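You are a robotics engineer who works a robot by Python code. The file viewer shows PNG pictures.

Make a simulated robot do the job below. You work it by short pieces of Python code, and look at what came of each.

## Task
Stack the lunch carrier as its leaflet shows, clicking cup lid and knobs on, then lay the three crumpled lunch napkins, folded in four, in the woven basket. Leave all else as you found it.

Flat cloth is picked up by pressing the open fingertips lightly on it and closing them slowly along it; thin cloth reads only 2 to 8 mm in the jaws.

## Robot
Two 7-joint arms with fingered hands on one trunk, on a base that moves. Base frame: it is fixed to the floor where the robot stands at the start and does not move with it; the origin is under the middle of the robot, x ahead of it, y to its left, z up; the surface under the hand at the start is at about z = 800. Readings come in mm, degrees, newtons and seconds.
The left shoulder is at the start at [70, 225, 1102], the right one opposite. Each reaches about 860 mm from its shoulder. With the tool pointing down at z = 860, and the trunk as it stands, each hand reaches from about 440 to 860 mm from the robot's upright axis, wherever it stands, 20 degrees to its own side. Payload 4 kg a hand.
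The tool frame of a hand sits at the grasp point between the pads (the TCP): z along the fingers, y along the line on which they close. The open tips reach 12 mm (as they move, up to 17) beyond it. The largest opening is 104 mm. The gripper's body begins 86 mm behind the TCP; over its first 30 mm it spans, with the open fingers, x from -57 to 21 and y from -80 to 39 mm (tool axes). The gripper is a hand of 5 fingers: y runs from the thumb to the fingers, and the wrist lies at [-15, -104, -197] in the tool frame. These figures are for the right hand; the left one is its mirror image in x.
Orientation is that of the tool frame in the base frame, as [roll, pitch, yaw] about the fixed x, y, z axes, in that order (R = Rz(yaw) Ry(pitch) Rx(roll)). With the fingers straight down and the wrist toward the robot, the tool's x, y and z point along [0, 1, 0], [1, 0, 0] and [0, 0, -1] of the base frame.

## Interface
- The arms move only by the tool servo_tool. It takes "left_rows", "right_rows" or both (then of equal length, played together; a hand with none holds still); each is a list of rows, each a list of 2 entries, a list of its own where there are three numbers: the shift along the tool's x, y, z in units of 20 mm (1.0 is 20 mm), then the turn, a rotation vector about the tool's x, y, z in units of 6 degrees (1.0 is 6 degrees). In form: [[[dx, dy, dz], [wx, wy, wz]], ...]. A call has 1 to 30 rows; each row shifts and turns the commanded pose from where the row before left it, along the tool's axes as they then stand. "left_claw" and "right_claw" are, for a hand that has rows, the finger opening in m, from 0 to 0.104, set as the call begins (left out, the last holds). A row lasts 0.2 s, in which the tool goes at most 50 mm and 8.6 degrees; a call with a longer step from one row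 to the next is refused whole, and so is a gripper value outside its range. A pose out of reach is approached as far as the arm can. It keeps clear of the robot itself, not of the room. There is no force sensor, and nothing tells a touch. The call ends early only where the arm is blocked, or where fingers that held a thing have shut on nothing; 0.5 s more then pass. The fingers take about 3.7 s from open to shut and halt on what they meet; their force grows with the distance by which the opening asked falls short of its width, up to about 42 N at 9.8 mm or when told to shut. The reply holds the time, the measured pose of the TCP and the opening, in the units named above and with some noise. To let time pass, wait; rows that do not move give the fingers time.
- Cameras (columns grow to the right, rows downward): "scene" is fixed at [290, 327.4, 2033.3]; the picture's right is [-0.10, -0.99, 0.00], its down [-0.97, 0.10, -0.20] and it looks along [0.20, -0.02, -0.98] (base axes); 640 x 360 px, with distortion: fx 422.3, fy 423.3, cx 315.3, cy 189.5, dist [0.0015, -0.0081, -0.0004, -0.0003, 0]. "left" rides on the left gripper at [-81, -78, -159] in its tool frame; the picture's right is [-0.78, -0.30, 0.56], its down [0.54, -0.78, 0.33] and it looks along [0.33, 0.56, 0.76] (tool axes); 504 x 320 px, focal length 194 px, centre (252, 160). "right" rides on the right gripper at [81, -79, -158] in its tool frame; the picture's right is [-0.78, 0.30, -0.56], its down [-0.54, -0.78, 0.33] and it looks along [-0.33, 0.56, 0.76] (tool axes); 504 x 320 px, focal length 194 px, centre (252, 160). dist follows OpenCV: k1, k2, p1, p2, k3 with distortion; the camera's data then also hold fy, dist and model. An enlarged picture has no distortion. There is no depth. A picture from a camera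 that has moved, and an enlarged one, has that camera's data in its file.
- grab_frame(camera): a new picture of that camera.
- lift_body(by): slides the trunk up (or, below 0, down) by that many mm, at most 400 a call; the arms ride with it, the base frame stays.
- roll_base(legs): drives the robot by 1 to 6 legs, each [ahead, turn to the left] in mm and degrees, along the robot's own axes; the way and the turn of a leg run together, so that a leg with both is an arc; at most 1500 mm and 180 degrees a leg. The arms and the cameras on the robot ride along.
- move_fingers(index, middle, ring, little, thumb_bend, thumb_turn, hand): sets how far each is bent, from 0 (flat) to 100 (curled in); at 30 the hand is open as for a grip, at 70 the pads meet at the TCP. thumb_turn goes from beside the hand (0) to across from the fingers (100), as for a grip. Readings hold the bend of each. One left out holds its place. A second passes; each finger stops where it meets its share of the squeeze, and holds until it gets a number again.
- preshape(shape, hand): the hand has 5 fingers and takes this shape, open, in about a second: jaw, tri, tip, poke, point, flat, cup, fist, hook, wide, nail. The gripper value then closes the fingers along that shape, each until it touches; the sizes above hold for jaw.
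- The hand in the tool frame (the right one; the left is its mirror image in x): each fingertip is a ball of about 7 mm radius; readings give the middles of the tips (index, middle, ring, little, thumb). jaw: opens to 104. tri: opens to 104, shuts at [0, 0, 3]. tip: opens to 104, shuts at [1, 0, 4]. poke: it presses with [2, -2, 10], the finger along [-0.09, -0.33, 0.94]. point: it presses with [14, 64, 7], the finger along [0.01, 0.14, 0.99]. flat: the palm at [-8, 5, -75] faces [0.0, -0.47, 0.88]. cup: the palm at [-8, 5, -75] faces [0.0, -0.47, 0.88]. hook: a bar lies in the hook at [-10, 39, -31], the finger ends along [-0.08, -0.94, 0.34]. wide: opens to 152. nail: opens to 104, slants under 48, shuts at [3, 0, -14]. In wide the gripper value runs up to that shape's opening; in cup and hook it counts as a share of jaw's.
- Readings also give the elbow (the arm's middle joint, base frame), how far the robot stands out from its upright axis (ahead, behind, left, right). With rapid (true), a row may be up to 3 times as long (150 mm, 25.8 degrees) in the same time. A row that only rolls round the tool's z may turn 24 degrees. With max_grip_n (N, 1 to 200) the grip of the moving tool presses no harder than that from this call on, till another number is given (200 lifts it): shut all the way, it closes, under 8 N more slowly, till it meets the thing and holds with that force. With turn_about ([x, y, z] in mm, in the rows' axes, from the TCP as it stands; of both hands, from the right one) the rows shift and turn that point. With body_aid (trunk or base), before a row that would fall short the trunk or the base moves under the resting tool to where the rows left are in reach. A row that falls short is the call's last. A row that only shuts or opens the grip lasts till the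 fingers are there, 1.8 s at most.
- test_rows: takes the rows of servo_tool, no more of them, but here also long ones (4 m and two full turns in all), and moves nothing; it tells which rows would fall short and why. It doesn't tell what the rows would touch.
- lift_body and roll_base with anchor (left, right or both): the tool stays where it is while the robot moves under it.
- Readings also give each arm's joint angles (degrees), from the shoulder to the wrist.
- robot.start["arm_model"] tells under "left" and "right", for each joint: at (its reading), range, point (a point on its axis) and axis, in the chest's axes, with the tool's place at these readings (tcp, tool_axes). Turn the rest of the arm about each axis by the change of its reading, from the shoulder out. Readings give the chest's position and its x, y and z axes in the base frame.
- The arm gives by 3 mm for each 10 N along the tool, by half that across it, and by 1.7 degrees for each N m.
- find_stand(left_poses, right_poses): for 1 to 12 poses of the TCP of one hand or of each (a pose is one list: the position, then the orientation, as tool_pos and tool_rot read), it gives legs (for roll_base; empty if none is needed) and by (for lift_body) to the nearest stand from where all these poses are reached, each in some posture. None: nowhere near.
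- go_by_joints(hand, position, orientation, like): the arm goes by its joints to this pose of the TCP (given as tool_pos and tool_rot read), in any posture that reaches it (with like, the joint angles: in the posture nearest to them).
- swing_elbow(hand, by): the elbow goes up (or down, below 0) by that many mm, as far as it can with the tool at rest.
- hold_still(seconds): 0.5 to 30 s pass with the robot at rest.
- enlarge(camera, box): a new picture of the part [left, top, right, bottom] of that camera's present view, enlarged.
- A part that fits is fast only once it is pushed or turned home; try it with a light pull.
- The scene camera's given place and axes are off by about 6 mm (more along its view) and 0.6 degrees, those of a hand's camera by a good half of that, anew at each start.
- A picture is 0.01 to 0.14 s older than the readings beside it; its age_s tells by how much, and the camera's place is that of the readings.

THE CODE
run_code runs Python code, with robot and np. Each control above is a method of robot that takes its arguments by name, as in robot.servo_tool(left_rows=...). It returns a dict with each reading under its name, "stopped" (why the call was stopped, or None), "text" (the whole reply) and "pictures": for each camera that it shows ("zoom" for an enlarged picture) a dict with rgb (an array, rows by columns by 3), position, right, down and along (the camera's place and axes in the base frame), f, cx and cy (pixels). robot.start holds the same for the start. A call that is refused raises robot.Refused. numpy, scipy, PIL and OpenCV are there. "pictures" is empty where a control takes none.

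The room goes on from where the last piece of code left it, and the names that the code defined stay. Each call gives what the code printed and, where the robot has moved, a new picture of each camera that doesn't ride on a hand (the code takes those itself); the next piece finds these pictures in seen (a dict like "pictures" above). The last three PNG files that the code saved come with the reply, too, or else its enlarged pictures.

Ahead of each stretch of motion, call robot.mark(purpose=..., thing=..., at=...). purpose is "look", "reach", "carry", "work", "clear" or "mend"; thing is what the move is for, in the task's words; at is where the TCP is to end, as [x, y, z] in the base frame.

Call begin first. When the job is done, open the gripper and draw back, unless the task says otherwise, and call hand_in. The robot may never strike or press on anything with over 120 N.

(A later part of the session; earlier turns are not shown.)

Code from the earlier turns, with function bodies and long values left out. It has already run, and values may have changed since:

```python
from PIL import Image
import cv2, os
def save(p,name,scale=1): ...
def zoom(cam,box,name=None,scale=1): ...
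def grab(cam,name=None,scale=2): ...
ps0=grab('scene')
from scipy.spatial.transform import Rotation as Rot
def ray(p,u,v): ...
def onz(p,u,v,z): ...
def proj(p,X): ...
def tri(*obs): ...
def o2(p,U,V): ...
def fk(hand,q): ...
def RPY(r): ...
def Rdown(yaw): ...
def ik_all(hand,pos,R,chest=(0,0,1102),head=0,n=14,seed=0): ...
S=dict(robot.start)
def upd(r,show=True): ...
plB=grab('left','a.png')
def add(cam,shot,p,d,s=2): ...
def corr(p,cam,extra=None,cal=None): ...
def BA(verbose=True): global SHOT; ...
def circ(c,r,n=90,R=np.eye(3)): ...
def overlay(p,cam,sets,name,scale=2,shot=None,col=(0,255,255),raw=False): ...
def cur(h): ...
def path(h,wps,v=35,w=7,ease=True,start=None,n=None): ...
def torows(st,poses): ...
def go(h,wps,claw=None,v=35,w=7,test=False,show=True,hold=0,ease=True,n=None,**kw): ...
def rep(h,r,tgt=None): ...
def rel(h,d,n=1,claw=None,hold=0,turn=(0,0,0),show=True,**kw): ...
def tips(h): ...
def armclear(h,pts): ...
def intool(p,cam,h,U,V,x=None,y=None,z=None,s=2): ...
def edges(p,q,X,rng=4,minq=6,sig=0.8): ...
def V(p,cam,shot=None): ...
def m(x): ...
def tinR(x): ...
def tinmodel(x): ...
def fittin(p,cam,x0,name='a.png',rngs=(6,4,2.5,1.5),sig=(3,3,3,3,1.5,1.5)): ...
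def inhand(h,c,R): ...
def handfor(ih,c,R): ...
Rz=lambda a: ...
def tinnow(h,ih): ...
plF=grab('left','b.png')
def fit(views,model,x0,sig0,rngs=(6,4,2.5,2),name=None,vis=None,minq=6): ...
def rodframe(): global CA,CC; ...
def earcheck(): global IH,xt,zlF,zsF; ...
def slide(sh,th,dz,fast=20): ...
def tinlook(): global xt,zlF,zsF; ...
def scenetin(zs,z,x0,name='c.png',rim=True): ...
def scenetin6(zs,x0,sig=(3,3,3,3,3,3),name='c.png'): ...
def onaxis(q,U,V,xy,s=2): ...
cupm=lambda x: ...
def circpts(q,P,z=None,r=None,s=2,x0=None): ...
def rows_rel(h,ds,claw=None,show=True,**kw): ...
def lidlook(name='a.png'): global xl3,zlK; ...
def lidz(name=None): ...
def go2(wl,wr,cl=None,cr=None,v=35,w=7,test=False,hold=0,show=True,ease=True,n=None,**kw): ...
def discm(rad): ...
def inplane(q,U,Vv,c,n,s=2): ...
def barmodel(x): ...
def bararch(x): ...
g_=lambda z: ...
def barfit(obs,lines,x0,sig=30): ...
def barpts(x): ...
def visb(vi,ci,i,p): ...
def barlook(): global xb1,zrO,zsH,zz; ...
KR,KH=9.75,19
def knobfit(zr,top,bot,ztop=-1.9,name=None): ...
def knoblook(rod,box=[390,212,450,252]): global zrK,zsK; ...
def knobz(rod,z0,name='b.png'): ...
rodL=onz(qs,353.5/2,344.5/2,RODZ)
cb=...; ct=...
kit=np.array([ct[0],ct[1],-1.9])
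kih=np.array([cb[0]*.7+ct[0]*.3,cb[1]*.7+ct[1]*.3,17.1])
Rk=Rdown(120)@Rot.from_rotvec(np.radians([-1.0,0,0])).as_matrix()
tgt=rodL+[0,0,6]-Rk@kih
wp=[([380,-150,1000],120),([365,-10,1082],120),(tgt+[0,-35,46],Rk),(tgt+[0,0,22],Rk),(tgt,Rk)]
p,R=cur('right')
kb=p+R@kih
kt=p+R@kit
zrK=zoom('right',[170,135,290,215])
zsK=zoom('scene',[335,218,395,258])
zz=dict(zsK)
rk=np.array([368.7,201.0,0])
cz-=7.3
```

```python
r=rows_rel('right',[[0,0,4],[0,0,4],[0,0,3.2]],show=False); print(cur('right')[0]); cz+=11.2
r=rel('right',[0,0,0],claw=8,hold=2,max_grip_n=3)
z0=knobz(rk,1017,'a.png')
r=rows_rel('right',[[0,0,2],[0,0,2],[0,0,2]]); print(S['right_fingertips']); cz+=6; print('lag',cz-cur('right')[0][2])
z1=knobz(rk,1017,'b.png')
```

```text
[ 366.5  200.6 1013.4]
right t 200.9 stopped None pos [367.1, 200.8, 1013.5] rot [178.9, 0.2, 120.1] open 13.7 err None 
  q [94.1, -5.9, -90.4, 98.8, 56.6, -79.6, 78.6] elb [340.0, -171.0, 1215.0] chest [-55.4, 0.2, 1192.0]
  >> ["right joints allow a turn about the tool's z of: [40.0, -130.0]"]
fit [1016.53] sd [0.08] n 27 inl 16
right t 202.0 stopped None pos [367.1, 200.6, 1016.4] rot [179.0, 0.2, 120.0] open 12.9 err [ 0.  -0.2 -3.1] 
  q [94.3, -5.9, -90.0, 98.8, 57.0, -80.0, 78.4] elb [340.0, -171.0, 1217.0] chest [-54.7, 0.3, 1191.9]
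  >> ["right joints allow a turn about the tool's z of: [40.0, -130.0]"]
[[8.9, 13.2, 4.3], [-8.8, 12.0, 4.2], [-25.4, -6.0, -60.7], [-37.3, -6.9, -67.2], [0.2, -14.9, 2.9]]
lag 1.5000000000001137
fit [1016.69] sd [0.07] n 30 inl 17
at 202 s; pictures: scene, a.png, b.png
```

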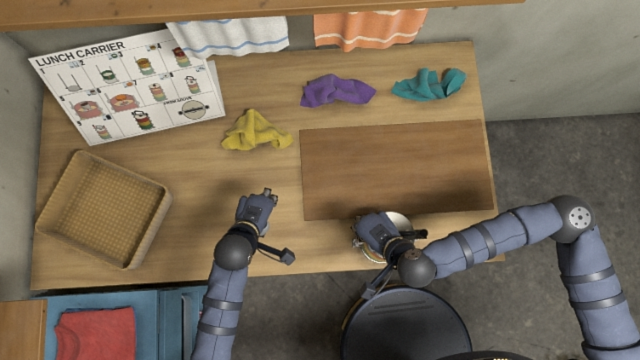

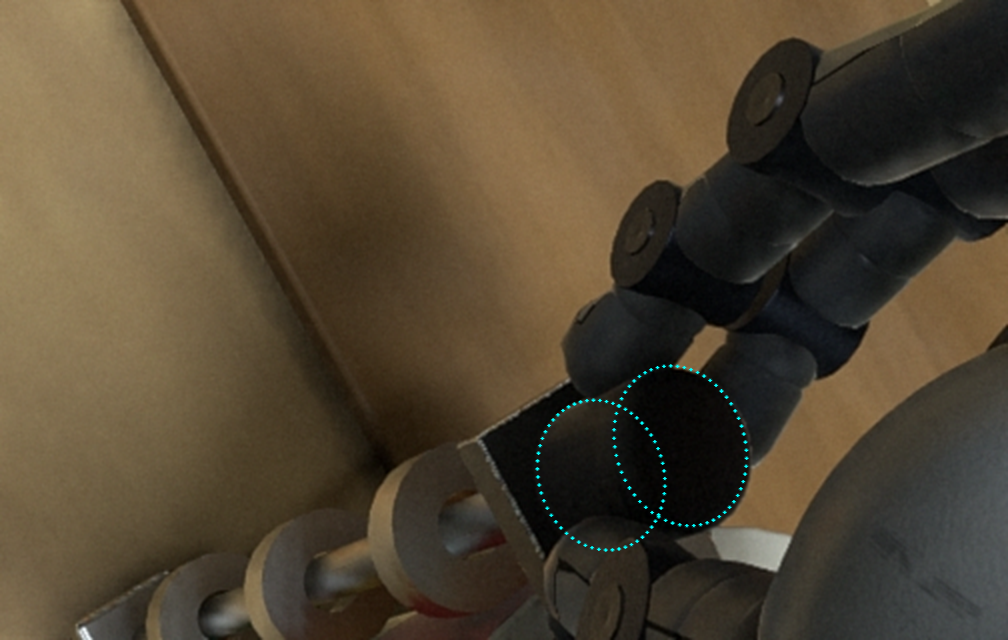

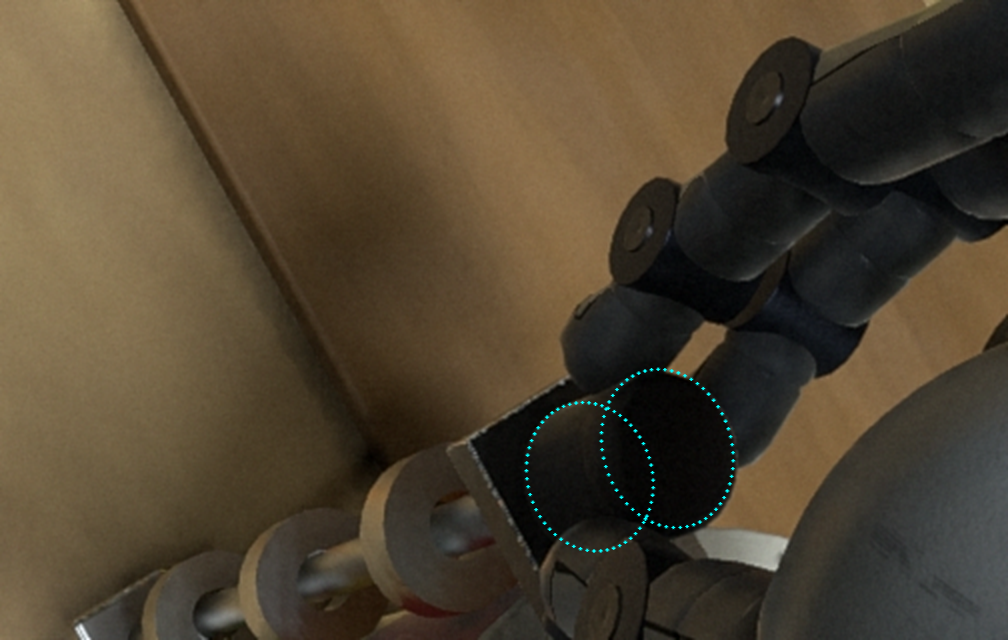

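```python
robot.mark(purpose="clear",thing="second knob",at=[420,120,1110])
r=rel('right',[0,0,-1],claw=27,hold=1,show=False,max_grip_n=200)
p,R=cur('right')
r=go('right',[(p+[0,0,45],R),([400,150,1100],112),([470,20,1110],100)],v=30)
def topview(box_xy,z=800,res=1.0,name=None,grid=50,pic=None,ret=False,gamma=1):
    """rectified view; x up, y left"""
    x0,x1,y0,y1=box_xy
    qs=corr(ps0,'scene'); uv=proj(qs,np.array([[x,y,z] for x in(x0,x1) for y in(y0,y1)]))
    if pic is None:
        b=[max(0,uv[:,0].min()-3),max(0,uv[:,1].min()-3),min(640,uv[:,0].max()+3),min(360,uv[:,1].max()+3)]
        pic=zoom('scene',[float(k) for k in b])
    q=corr(pic,'scene')
    xs=np.arange(x1,x0,-res); ys=np.arange(y1,y0,-res); X,Y=np.meshgrid(xs,ys,indexing='ij')
    uv=proj(q,np.c_[X.ravel(),Y.ravel(),np.full(X.size,z)]).reshape(*X.shape,2).astype(np.float32)
    im=cv2.remap(pic['rgb'],uv[...,0]-.5,uv[...,1]-.5,cv2.INTER_CUBIC)
    if gamma!=1: im=np.clip((im/255.)**gamma*255,0,255).astype(np.uint8)
    raw=im.copy()
    if grid:
        for x in np.arange(np.ceil(x0/grid)*grid,x1,grid):
            v=int(round((x1-x)/res)); cv2.putText(im,str(int(x)),(2,v+4),0,.42,(255,255,255),1,cv2.LINE_AA)
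            for y in np.arange(np.ceil(y0/grid)*grid,y1,grid):
                u=int(round((y1-y)/res)); cv2.drawMarker(im,(u,v),(255,255,255),cv2.MARKER_CROSS,6,1)
        for y in np.arange(np.ceil(y0/grid)*grid,y1,grid):
            u=int(round((y1-y)/res)); cv2.putText(im,str(int(y)),(u-12,12),0,.42,(255,255,255),1,cv2.LINE_AA)
    if name: Image.fromarray(im).save(name)
    if ret: return raw
topview([250,1050,-330,1250],res=1.2,name='a.png',grid=100)
topview([660,920,-230,420],res=.5,name='b.png')
topview([600,900,300,680],res=.4,name='c.png')
```

```text
right t 206.1 stopped None pos [469.7, 19.1, 1109.9] rot [-179.9, -0.2, 100.3] open 26.1 err [-0.3 -0.9 -0.1] 
  q [101.7, 19.9, -82.9, 103.4, 68.0, -87.4, 73.2] elb [325.0, -319.0, 1259.0] chest [-55.0, 0.0, 1192.4]
  >> ["right joints allow a turn about the tool's z of: [110.0, -150.0]"]
at 206 s; pictures: scene, a.png, b.png, c.png
```

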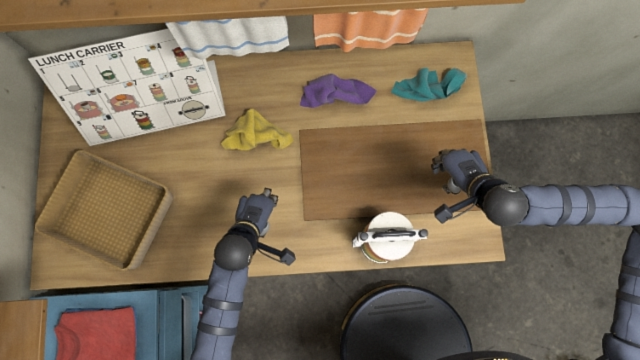

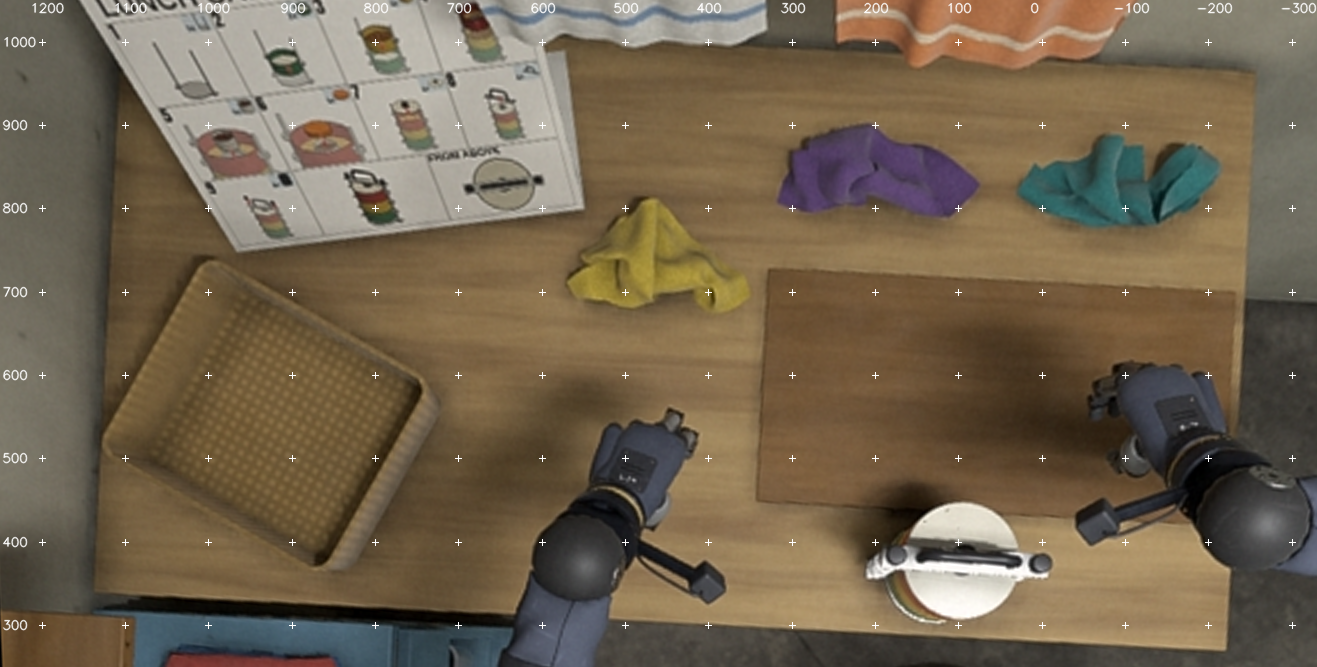

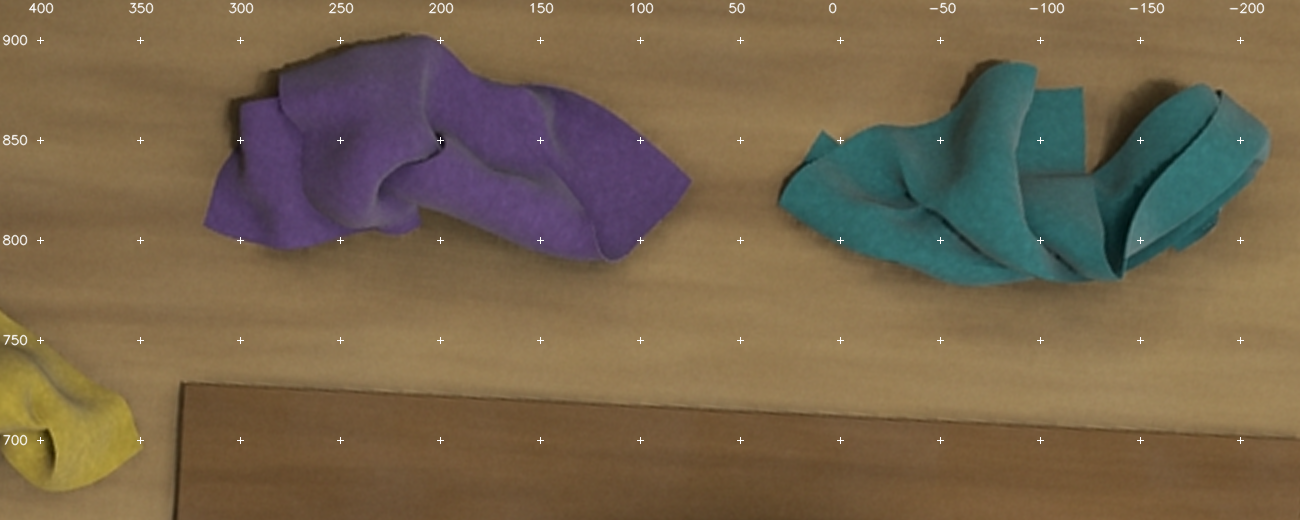

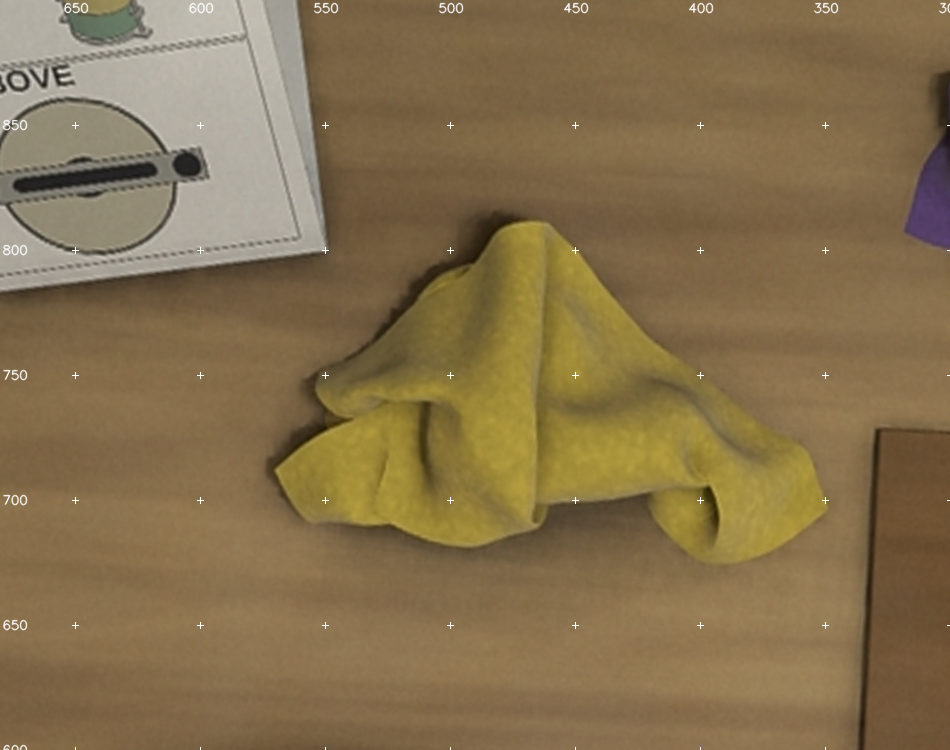

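```python
pl=grab('left','a.png'); pr=grab('right','b.png')
zc=zoom('scene',[0,130,330,360],'c.png',2)
```

```text
at 206 s; pictures: a.png, b.png, c.png
```

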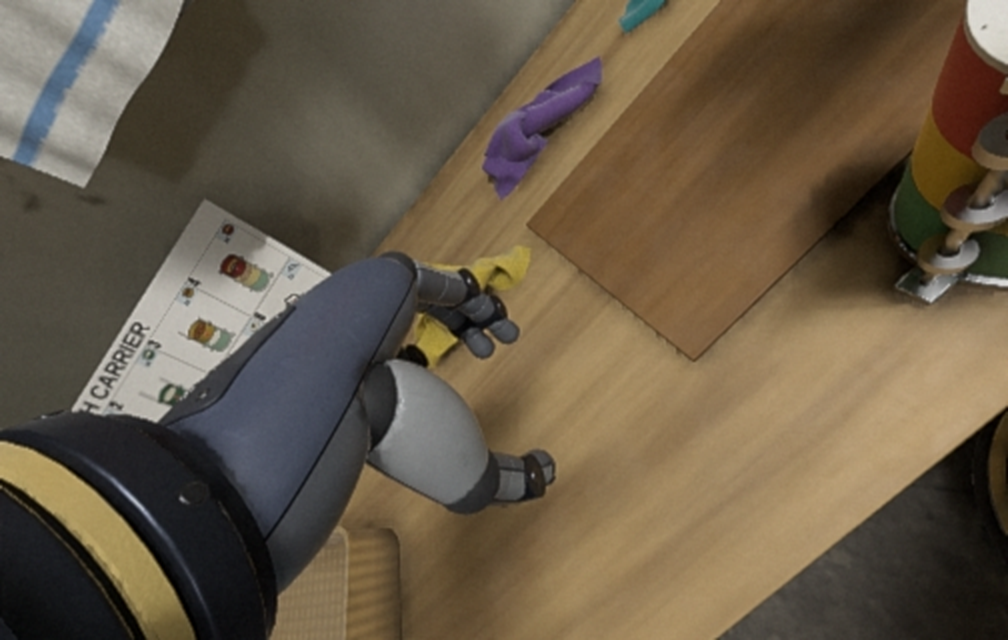

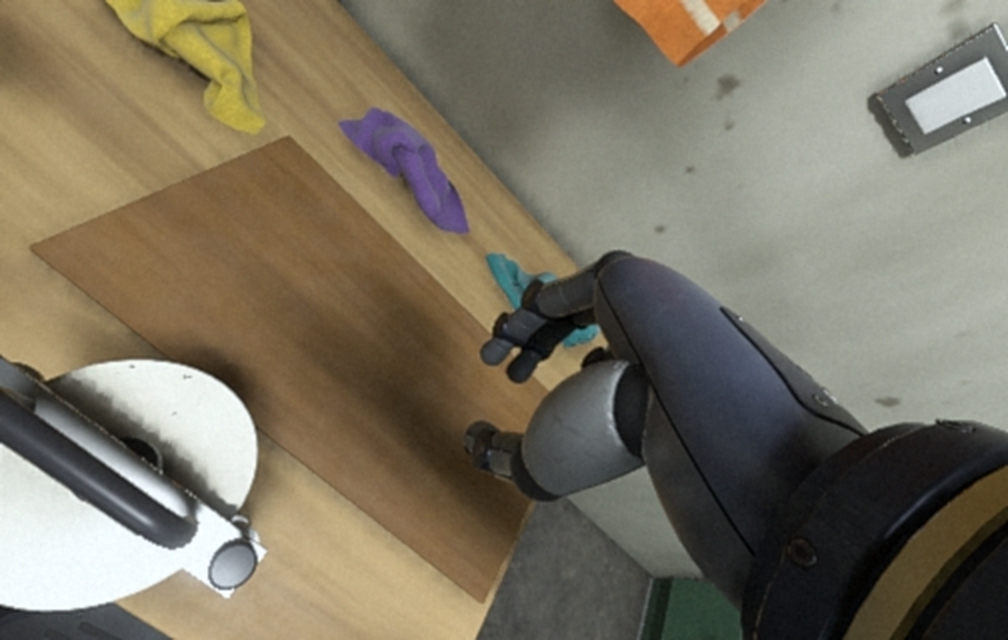

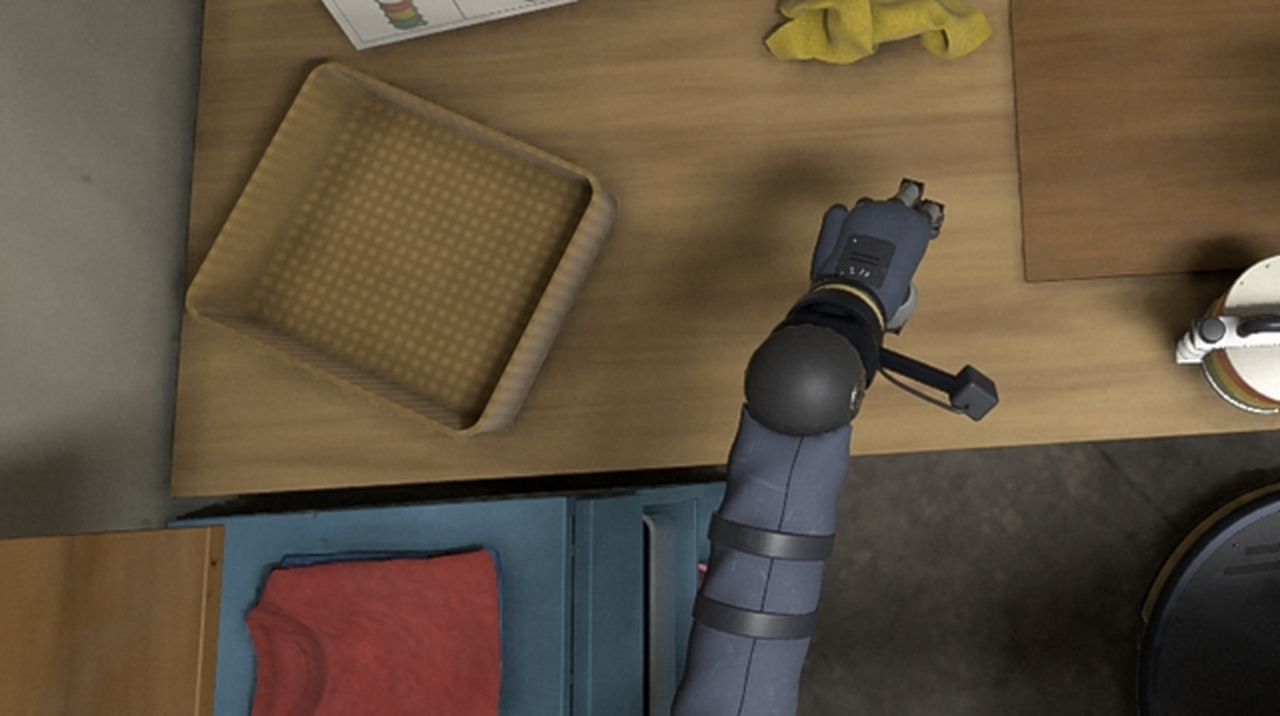

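```python
qs0=corr(ps0,'scene'); ql=corr(pl,'left'); qr=corr(pr,'right'); qc=corr(zc,'scene')
print('white towel',tri((qs0,192,58),(ql,85/2,186/2)))
print('orange towel',tri((qs0,413,41),(qr,679/2,65/2)))
print('leaflet top right',tri((corr(plB,'left'),231/2,192/2),(corr(plF,'left'),250/2,68/2),(ql,207/2,200/2)))
qF=corr(plF,'left')
print('cart low corner',tri((qs0,215,286),(qF,497/2,530/2)))
print('cart mid corner',tri((qc,637/2,492/2),(qF,437/2,512/2)))
print('basket rim corner',tri((qc,598/2,182/2),(ql,345/2,530/2)))
for z in (870,890):
  print([onz(qc,u/2,v/2,z) for u,v in ((325,62),(598,182),(470,435),(187,305))])
print([onz(qc,u/2,v/2,800) for u,v in ((617,210),(505,430))])
for z in (0,300,500,700): print(z,onz(qs0,215,286,z))
print('shelf',[onz(qc,222/2,527/2,z) for z in (1200,1400)],[onz(qs0,520,1,z) for z in (1400,1500,1600)])
```

```text
white towel (array([ 791.5,  553.7, 1162.8]), [3.67, 3.67])
orange towel (array([ 773.3,   51.2, 1173.8]), [3.36, 3.36])
leaflet top right (array([ 945.7,  569. , 1060.9]), [0.63, 1.07, 0.52])
cart low corner (array([256.1, 768.8,  98.7]), [39.97, 39.97])
cart mid corner (array([286.5, 897.3, 214.1]), [15.36, 15.36])
basket rim corner (array([569.9, 712.6, 879.6]), [0.46, 0.46])
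[array([713.4, 959.8, 870. ]), array([572.6, 715.5, 870. ]), array([360.7, 835.1, 870. ]), array([ 502. , 1081.1,  870. ])]
[array([706., 949., 890.]), array([567.7, 708.9, 890. ]), array([359.4, 826.4, 890. ]), array([ 498.3, 1068.1,  890. ])]
[array([560.6, 721.9, 800. ]), array([366.1, 833.5, 800. ])]
0 [295.7 800.3   0. ]
300 [294.3 730.8 300. ]
500 [293.4 684.6 500. ]
700 [292.5 638.3 700. ]
shelf [array([ 301. ,  843.6, 1200. ]), array([ 297.5,  720.1, 1400. ])] [array([ 697.6,  -63.5, 1400. ]), array([ 632.5,   -1.1, 1500. ]), array([ 567.3,   61.3, 1600. ])]
at 206 s; pictures: none, as the robot has not moved
```

```python
ps=grab('scene','a.png')
topview([300,1000,-300,700],z=800,res=1.0,name='b.png',grid=50)
print(S['text'])
```

```text
clock: 0.0
left_tool_pos: [503.7, 246.0, 958.2]
left_tool_rot: [-180.0, 0.0, 90.0]
left_opening: 103.7
left_shape: jaw
left_bend: [30.0, 30.0, 30.0, 30.0, 30.0, 97.0]
left_fingertips: [[-5.8, 58.2, 3.0], [11.7, 58.5, 4.2], [27.0, 59.4, -0.1], [43.2, 56.8, -19.0], [0.3, -58.7, 2.5]]
left_joint angles: [57.2, 54.8, -39.2, 124.2, 55.0, -97.2, 50.0]
left_elbow: [247.0, 487.0, 1007.0]
right_tool_pos: [532.1, -197.9, 1001.5]
right_tool_rot: [-179.9, 0.0, 90.0]
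right_opening: 103.7
right_shape: jaw
right_bend: [30.0, 30.0, 30.0, 30.0, 30.0, 97.0]
right_fingertips: [[5.5, 58.2, 2.2], [-10.6, 58.5, 4.5], [-28.2, 58.7, -0.6], [-43.0, 57.8, -19.3], [0.2, -58.8, 2.3]]
right_joint angles: [77.5, 48.4, -55.8, 116.6, 59.8, -97.6, 56.4]
right_elbow: [299.0, -461.0, 1063.0]
trunk travel left (down, up): [-597.0, 343.0]
robot x, y, heading: [-1.5, 2.7, 0.0]
stands out: [610.0, 270.0, 570.0, 540.0]
chest position: [0.2, -0.0, 1102.0]
chest axes: [[1.0, 0.0, -0.0002], [0.0, 1.0, 0.0], [0.0002, 0.0, 1.0]]
at 206 s; pictures: a.png, b.png
```

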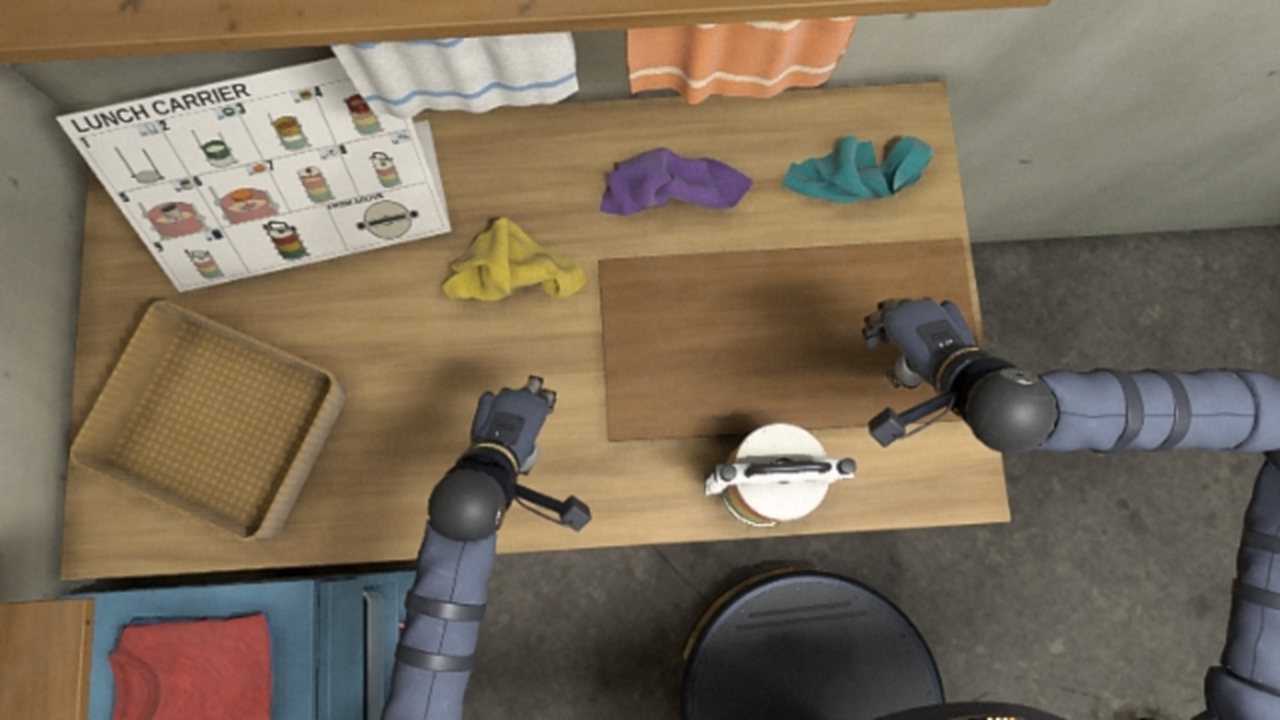

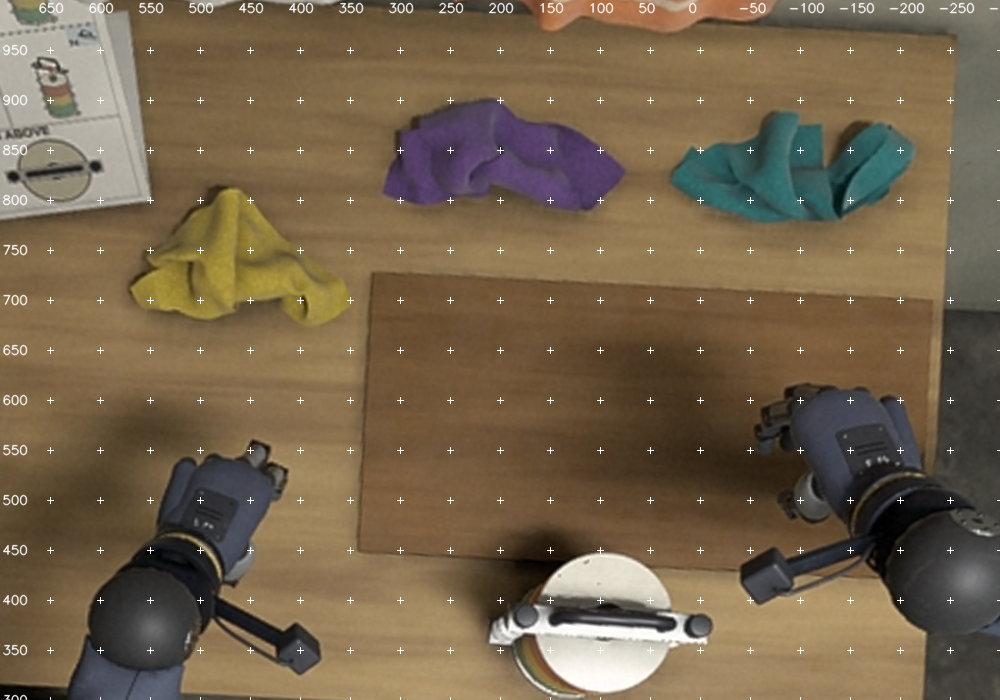

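```python
for k,v in S.items():
    if k not in('text','pictures','arm_model'): print(k,v)
zy=zoom('scene',[210,95,305,160],'a.png',2)
zp=zoom('scene',[290,60,385,120],'b.png',2)
zt=zoom('scene',[382,55,477,115],'c.png',2)
```

```text
stopped None
clock 206.1
left_tool_pos [439.7, 429.9, 1019.9]
left_tool_rot [180.0, 0.2, 70.1]
left_opening 56.6
left_shape tri
left_bend [49.0, 48.0, 95.0, 96.0, 48.0, 100.0]
left_fingertips [[-9.1, 34.7, 3.8], [9.4, 35.2, 3.9], [25.4, -6.8, -54.8], [37.4, -7.8, -61.3], [-0.2, -37.6, 3.4]]
left_joint angles [99.0, 88.1, -94.9, 105.5, 93.3, -57.0, -2.8]
left_elbow [46.0, 554.0, 1196.0]
right_tool_pos [469.7, 19.1, 1109.9]
right_tool_rot [-179.9, -0.2, 100.3]
right_opening 26.1
right_shape tri
right_bend [59.0, 60.0, 95.0, 96.0, 60.0, 100.0]
right_fingertips [[9.0, 21.6, 3.8], [-8.4, 19.9, 4.3], [-24.8, -6.7, -56.0], [-36.0, -8.5, -62.2], [-0.2, -20.7, 2.8]]
right_joint angles [101.7, 19.9, -82.9, 103.4, 68.0, -87.4, 73.2]
right_elbow [325.0, -319.0, 1259.0]
trunk travel left (down, up) [-688.0, 252.0]
robot x, y, heading [-53.3, -1.5, 0.1]
stands out [580.0, 270.0, 620.0, 380.0]
chest position [-55.0, 0.0, 1192.4]
chest axes [[1.0, 0.0, -0.0002], [0.0, 1.0, -0.0001], [0.0002, 0.0001, 1.0]]
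left joints allow a turn about the tool's z of [160.0, -180.0]
right joints allow a turn about the tool's z of [110.0, -150.0]
at 206 s; pictures: a.png, b.png, c.png
```

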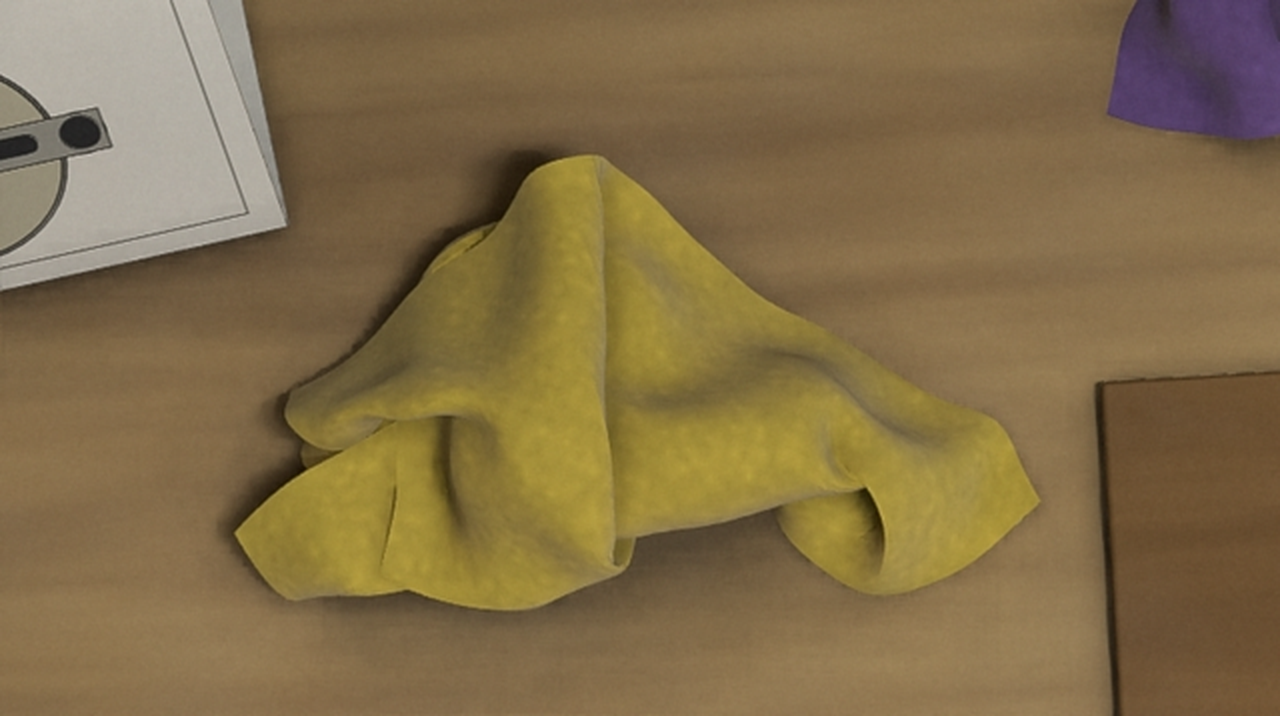

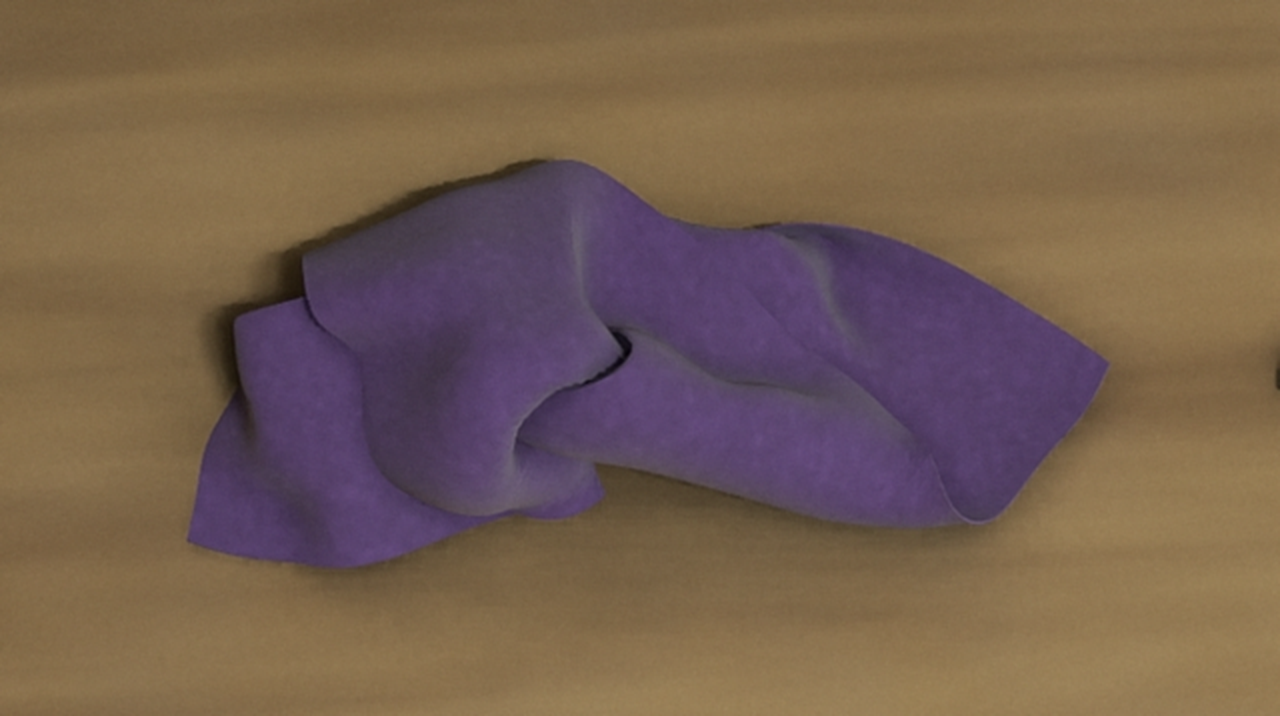

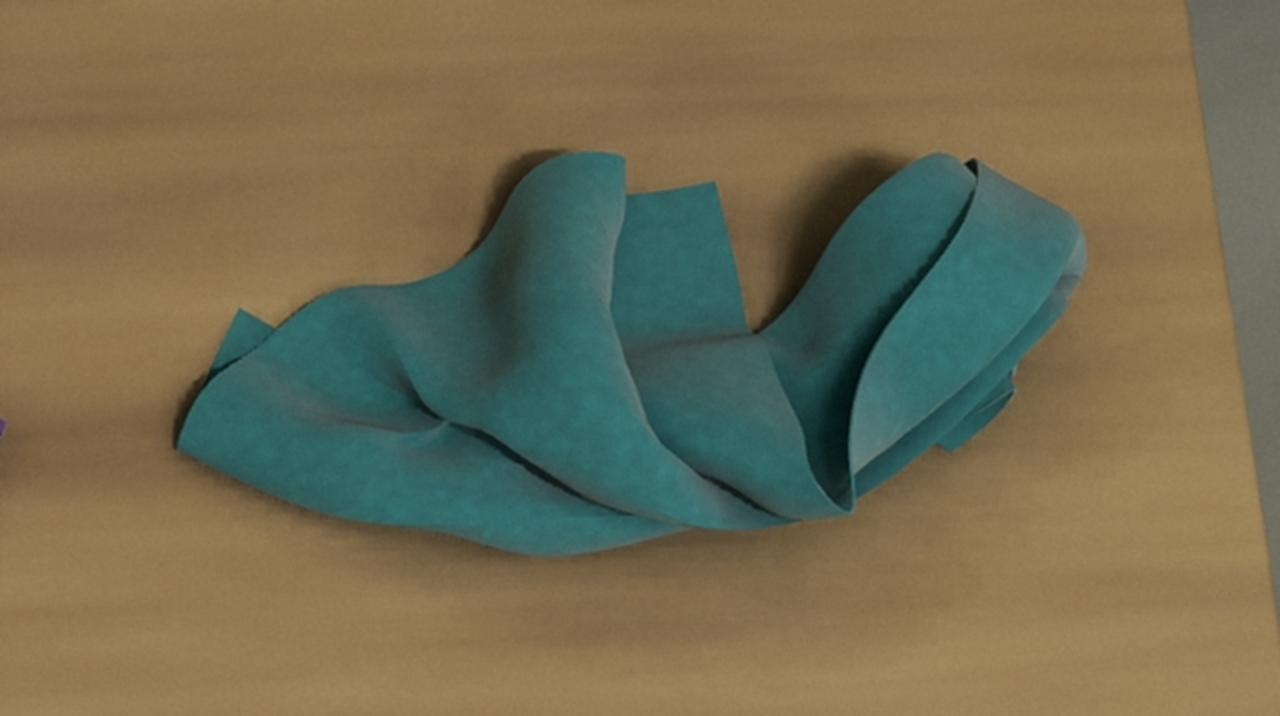

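```python
pl=grab('left','a.png')
z1=zoom('scene',[0,230,230,360],'b.png',2)
z2=zoom('scene',[330,200,560,330],'c.png',2)
```

```text
at 206 s; pictures: a.png, b.png, c.png
```

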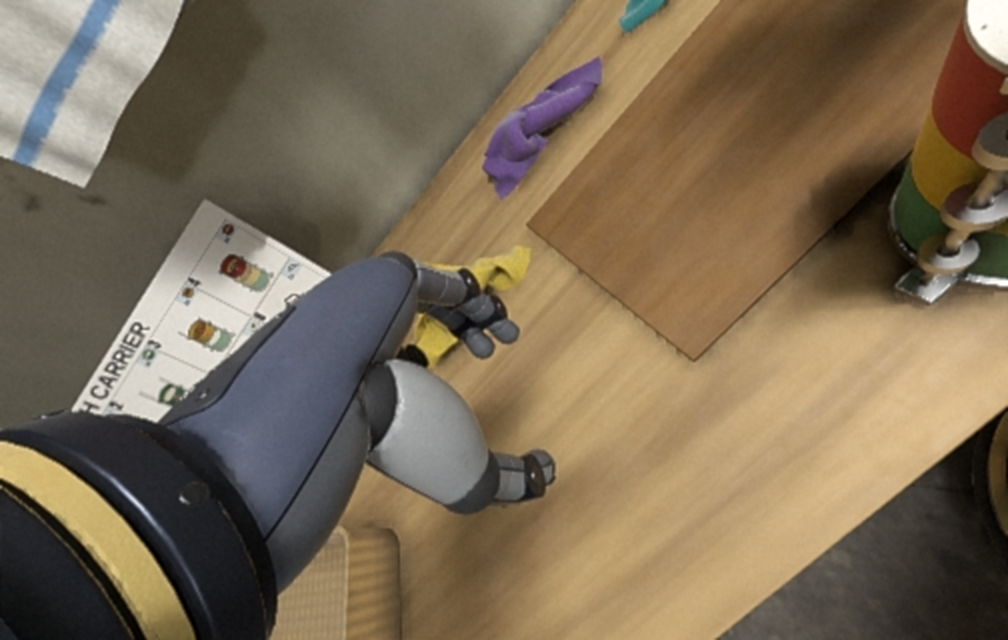

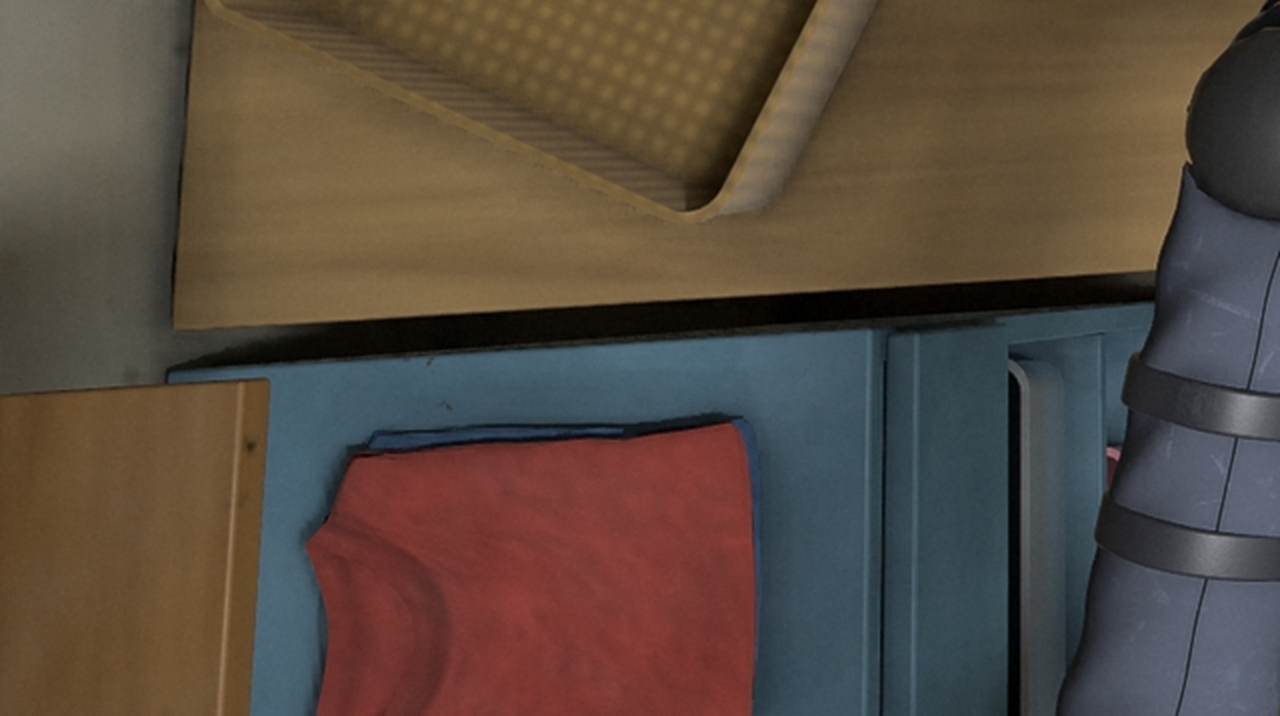

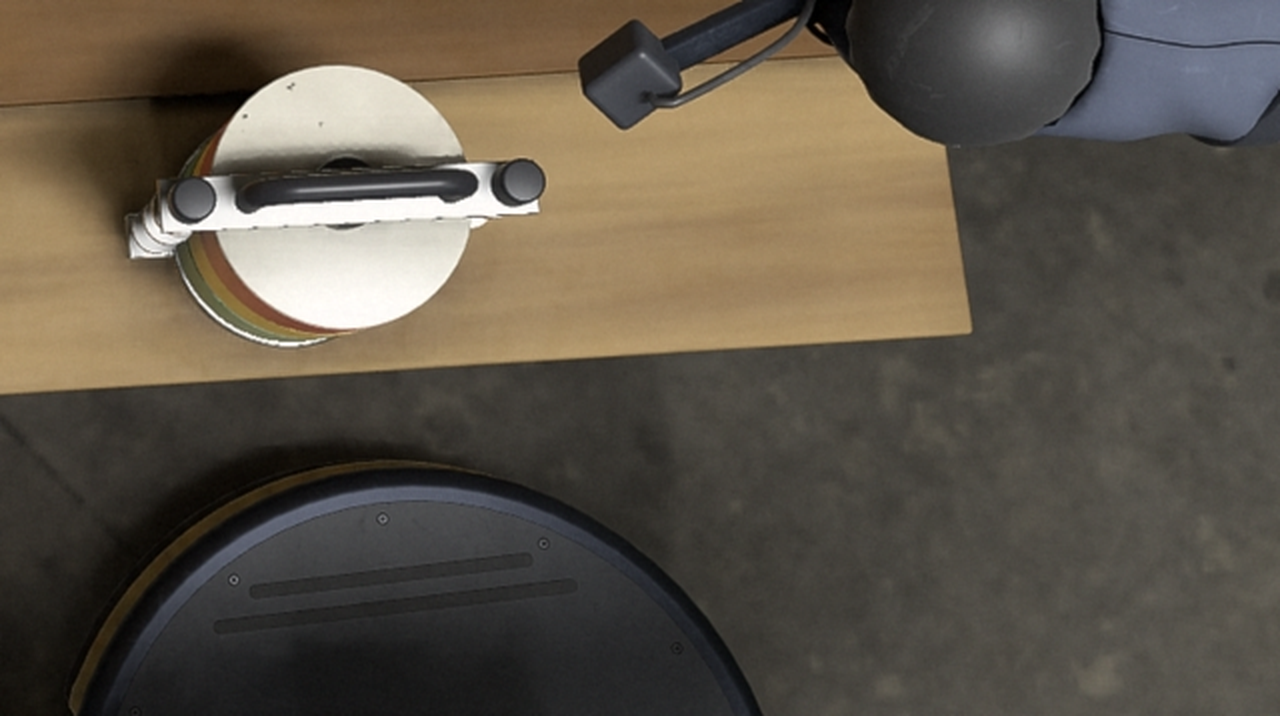

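```python
robot.mark(purpose='reach',thing='yellow napkin',at=[712,560,900])
r=robot.roll_base(legs=[[0,60]]);upd(r)
pl1=grab('left','a.png');pr1=grab('right','b.png');ps1=grab('scene')
print(S['robot x, y, heading'],S['chest position'])
```

```text
stopped None t 209.3
left [-187.3, 642.5, 1020.2] [179.6, 0.0, 130.8] open 56.6 q [98.8, 88.2, -94.7, 105.8, 93.0, -56.5, -2.7] elb [-489.0, 359.0, 1196.0]
right [184.9, 466.8, 1110.1] [-179.9, 0.0, 160.5] open 26.1 q [101.8, 19.6, -82.9, 103.4, 67.9, -87.9, 73.7] elb [408.0, 176.0, 1260.0]
[-53.3, -1.8, 60.8] [-55.2, 0.1, 1192.4]
at 209 s; pictures: scene, a.png, b.png
```

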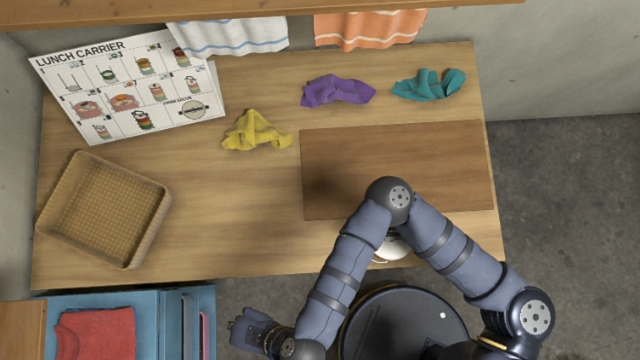

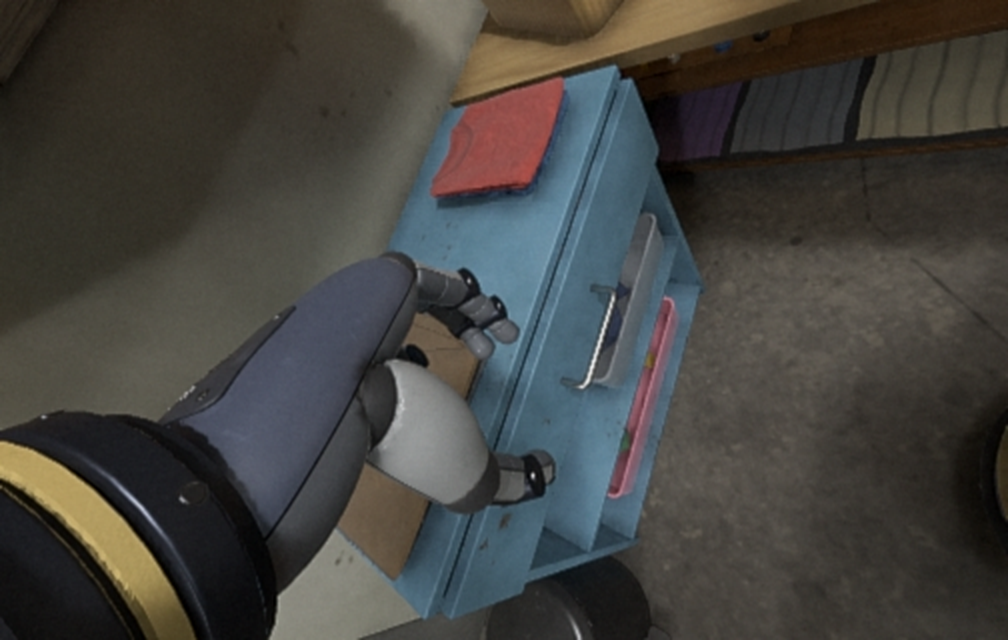

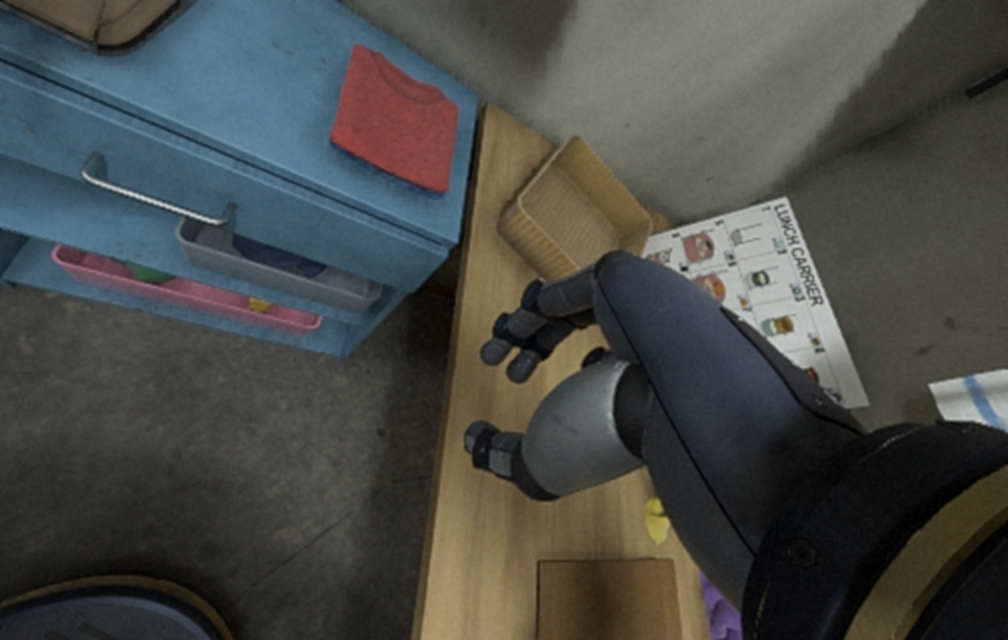

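```python
ql=V(pl1,'left');qr=V(pr1,'right')
print(pl1['position'],pr1['position'])
for z in (0,100,200,300):
    print(z,[np.round(onz(ql,u/2,v/2,z)) for u,v in [(690,168),(850,152),(1000,140)]], 'cab foot',np.round(onz(ql,702/2,287/2,z)),np.round(onz(qr,343/2,360/2,z)))
print('cab top corner',tri((ql,615/2,66/2),(qr,452/2,240/2)))
zoom('left',[300,0,504,115],'a.png',2)
zoom('left',[0,0,160,100],'b.png',2)
zoom('right',[160,90,280,200],'c.png',2)
```

```text
[-194.1  529.3 1177.6] [  82.2  420.9 1269.2]
Traceback (most recent call last):
  File "code119", line 5, in <module>
    print(z,[np.round(onz(ql,u/2,v/2,z)) for u,v in [(690,168),(850,152),(1000,140)]], 'cab foot',np.round(onz(ql,702/2,287/2,z)),np.round(onz(qr,343/2,360/2,z)))
                      ~~~^^^^^^^^^^^^^^
  File "code4", line 12, in onz
    o,d=ray(p,u,v); return o+d*(z-o[2])/d[2]
        ~~~^^^^^^^
  File "code4", line 5, in ray
    x=(u-p['cx'])/p['f']; y=(v-p['cy'])/p.get('fy',p['f'])
         ~^^^^^^
TypeError: tuple indices must be integers or slices, not str
at 209 s; pictures: none, as the robot has not moved
```

```python
ql=corr(pl1,'left');qr=corr(pr1,'right')
for z in (0,100,200,300):
    print(z,[np.round(onz(ql,u/2,v/2,z)) for u,v in [(690,168),(850,152),(1000,140)]], 'cab foot',np.round(onz(ql,702/2,287/2,z)),np.round(onz(qr,343/2,360/2,z)))
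print('cab top corner',tri((ql,615/2,66/2),(qr,452/2,240/2)))
zoom('left',[300,0,504,115],'a.png',2)
zoom('left',[0,0,160,100],'b.png',2)
zoom('right',[160,90,280,200],'c.png',2)
```

```text
0 [array([743., 911.,   0.]), array([730., 501.,   0.]), array([714., 238.,   0.])] cab foot [308. 798.   0.] [305. 802.   0.]
100 [array([663., 879., 100.]), array([652., 503., 100.]), array([637., 263., 100.])] cab foot [265. 776. 100.] [287. 772. 100.]
200 [array([584., 847., 200.]), array([573., 506., 200.]), array([560., 288., 200.])] cab foot [223. 753. 200.] [270. 742. 200.]
300 [array([504., 814., 300.]), array([495., 508., 300.]), array([483., 313., 300.])] cab foot [180. 730. 300.] [252. 712. 300.]
cab top corner (array([287.4, 780.2, 805.8]), [0.06, 0.06])
at 209 s; pictures: a.png, b.png, c.png
```

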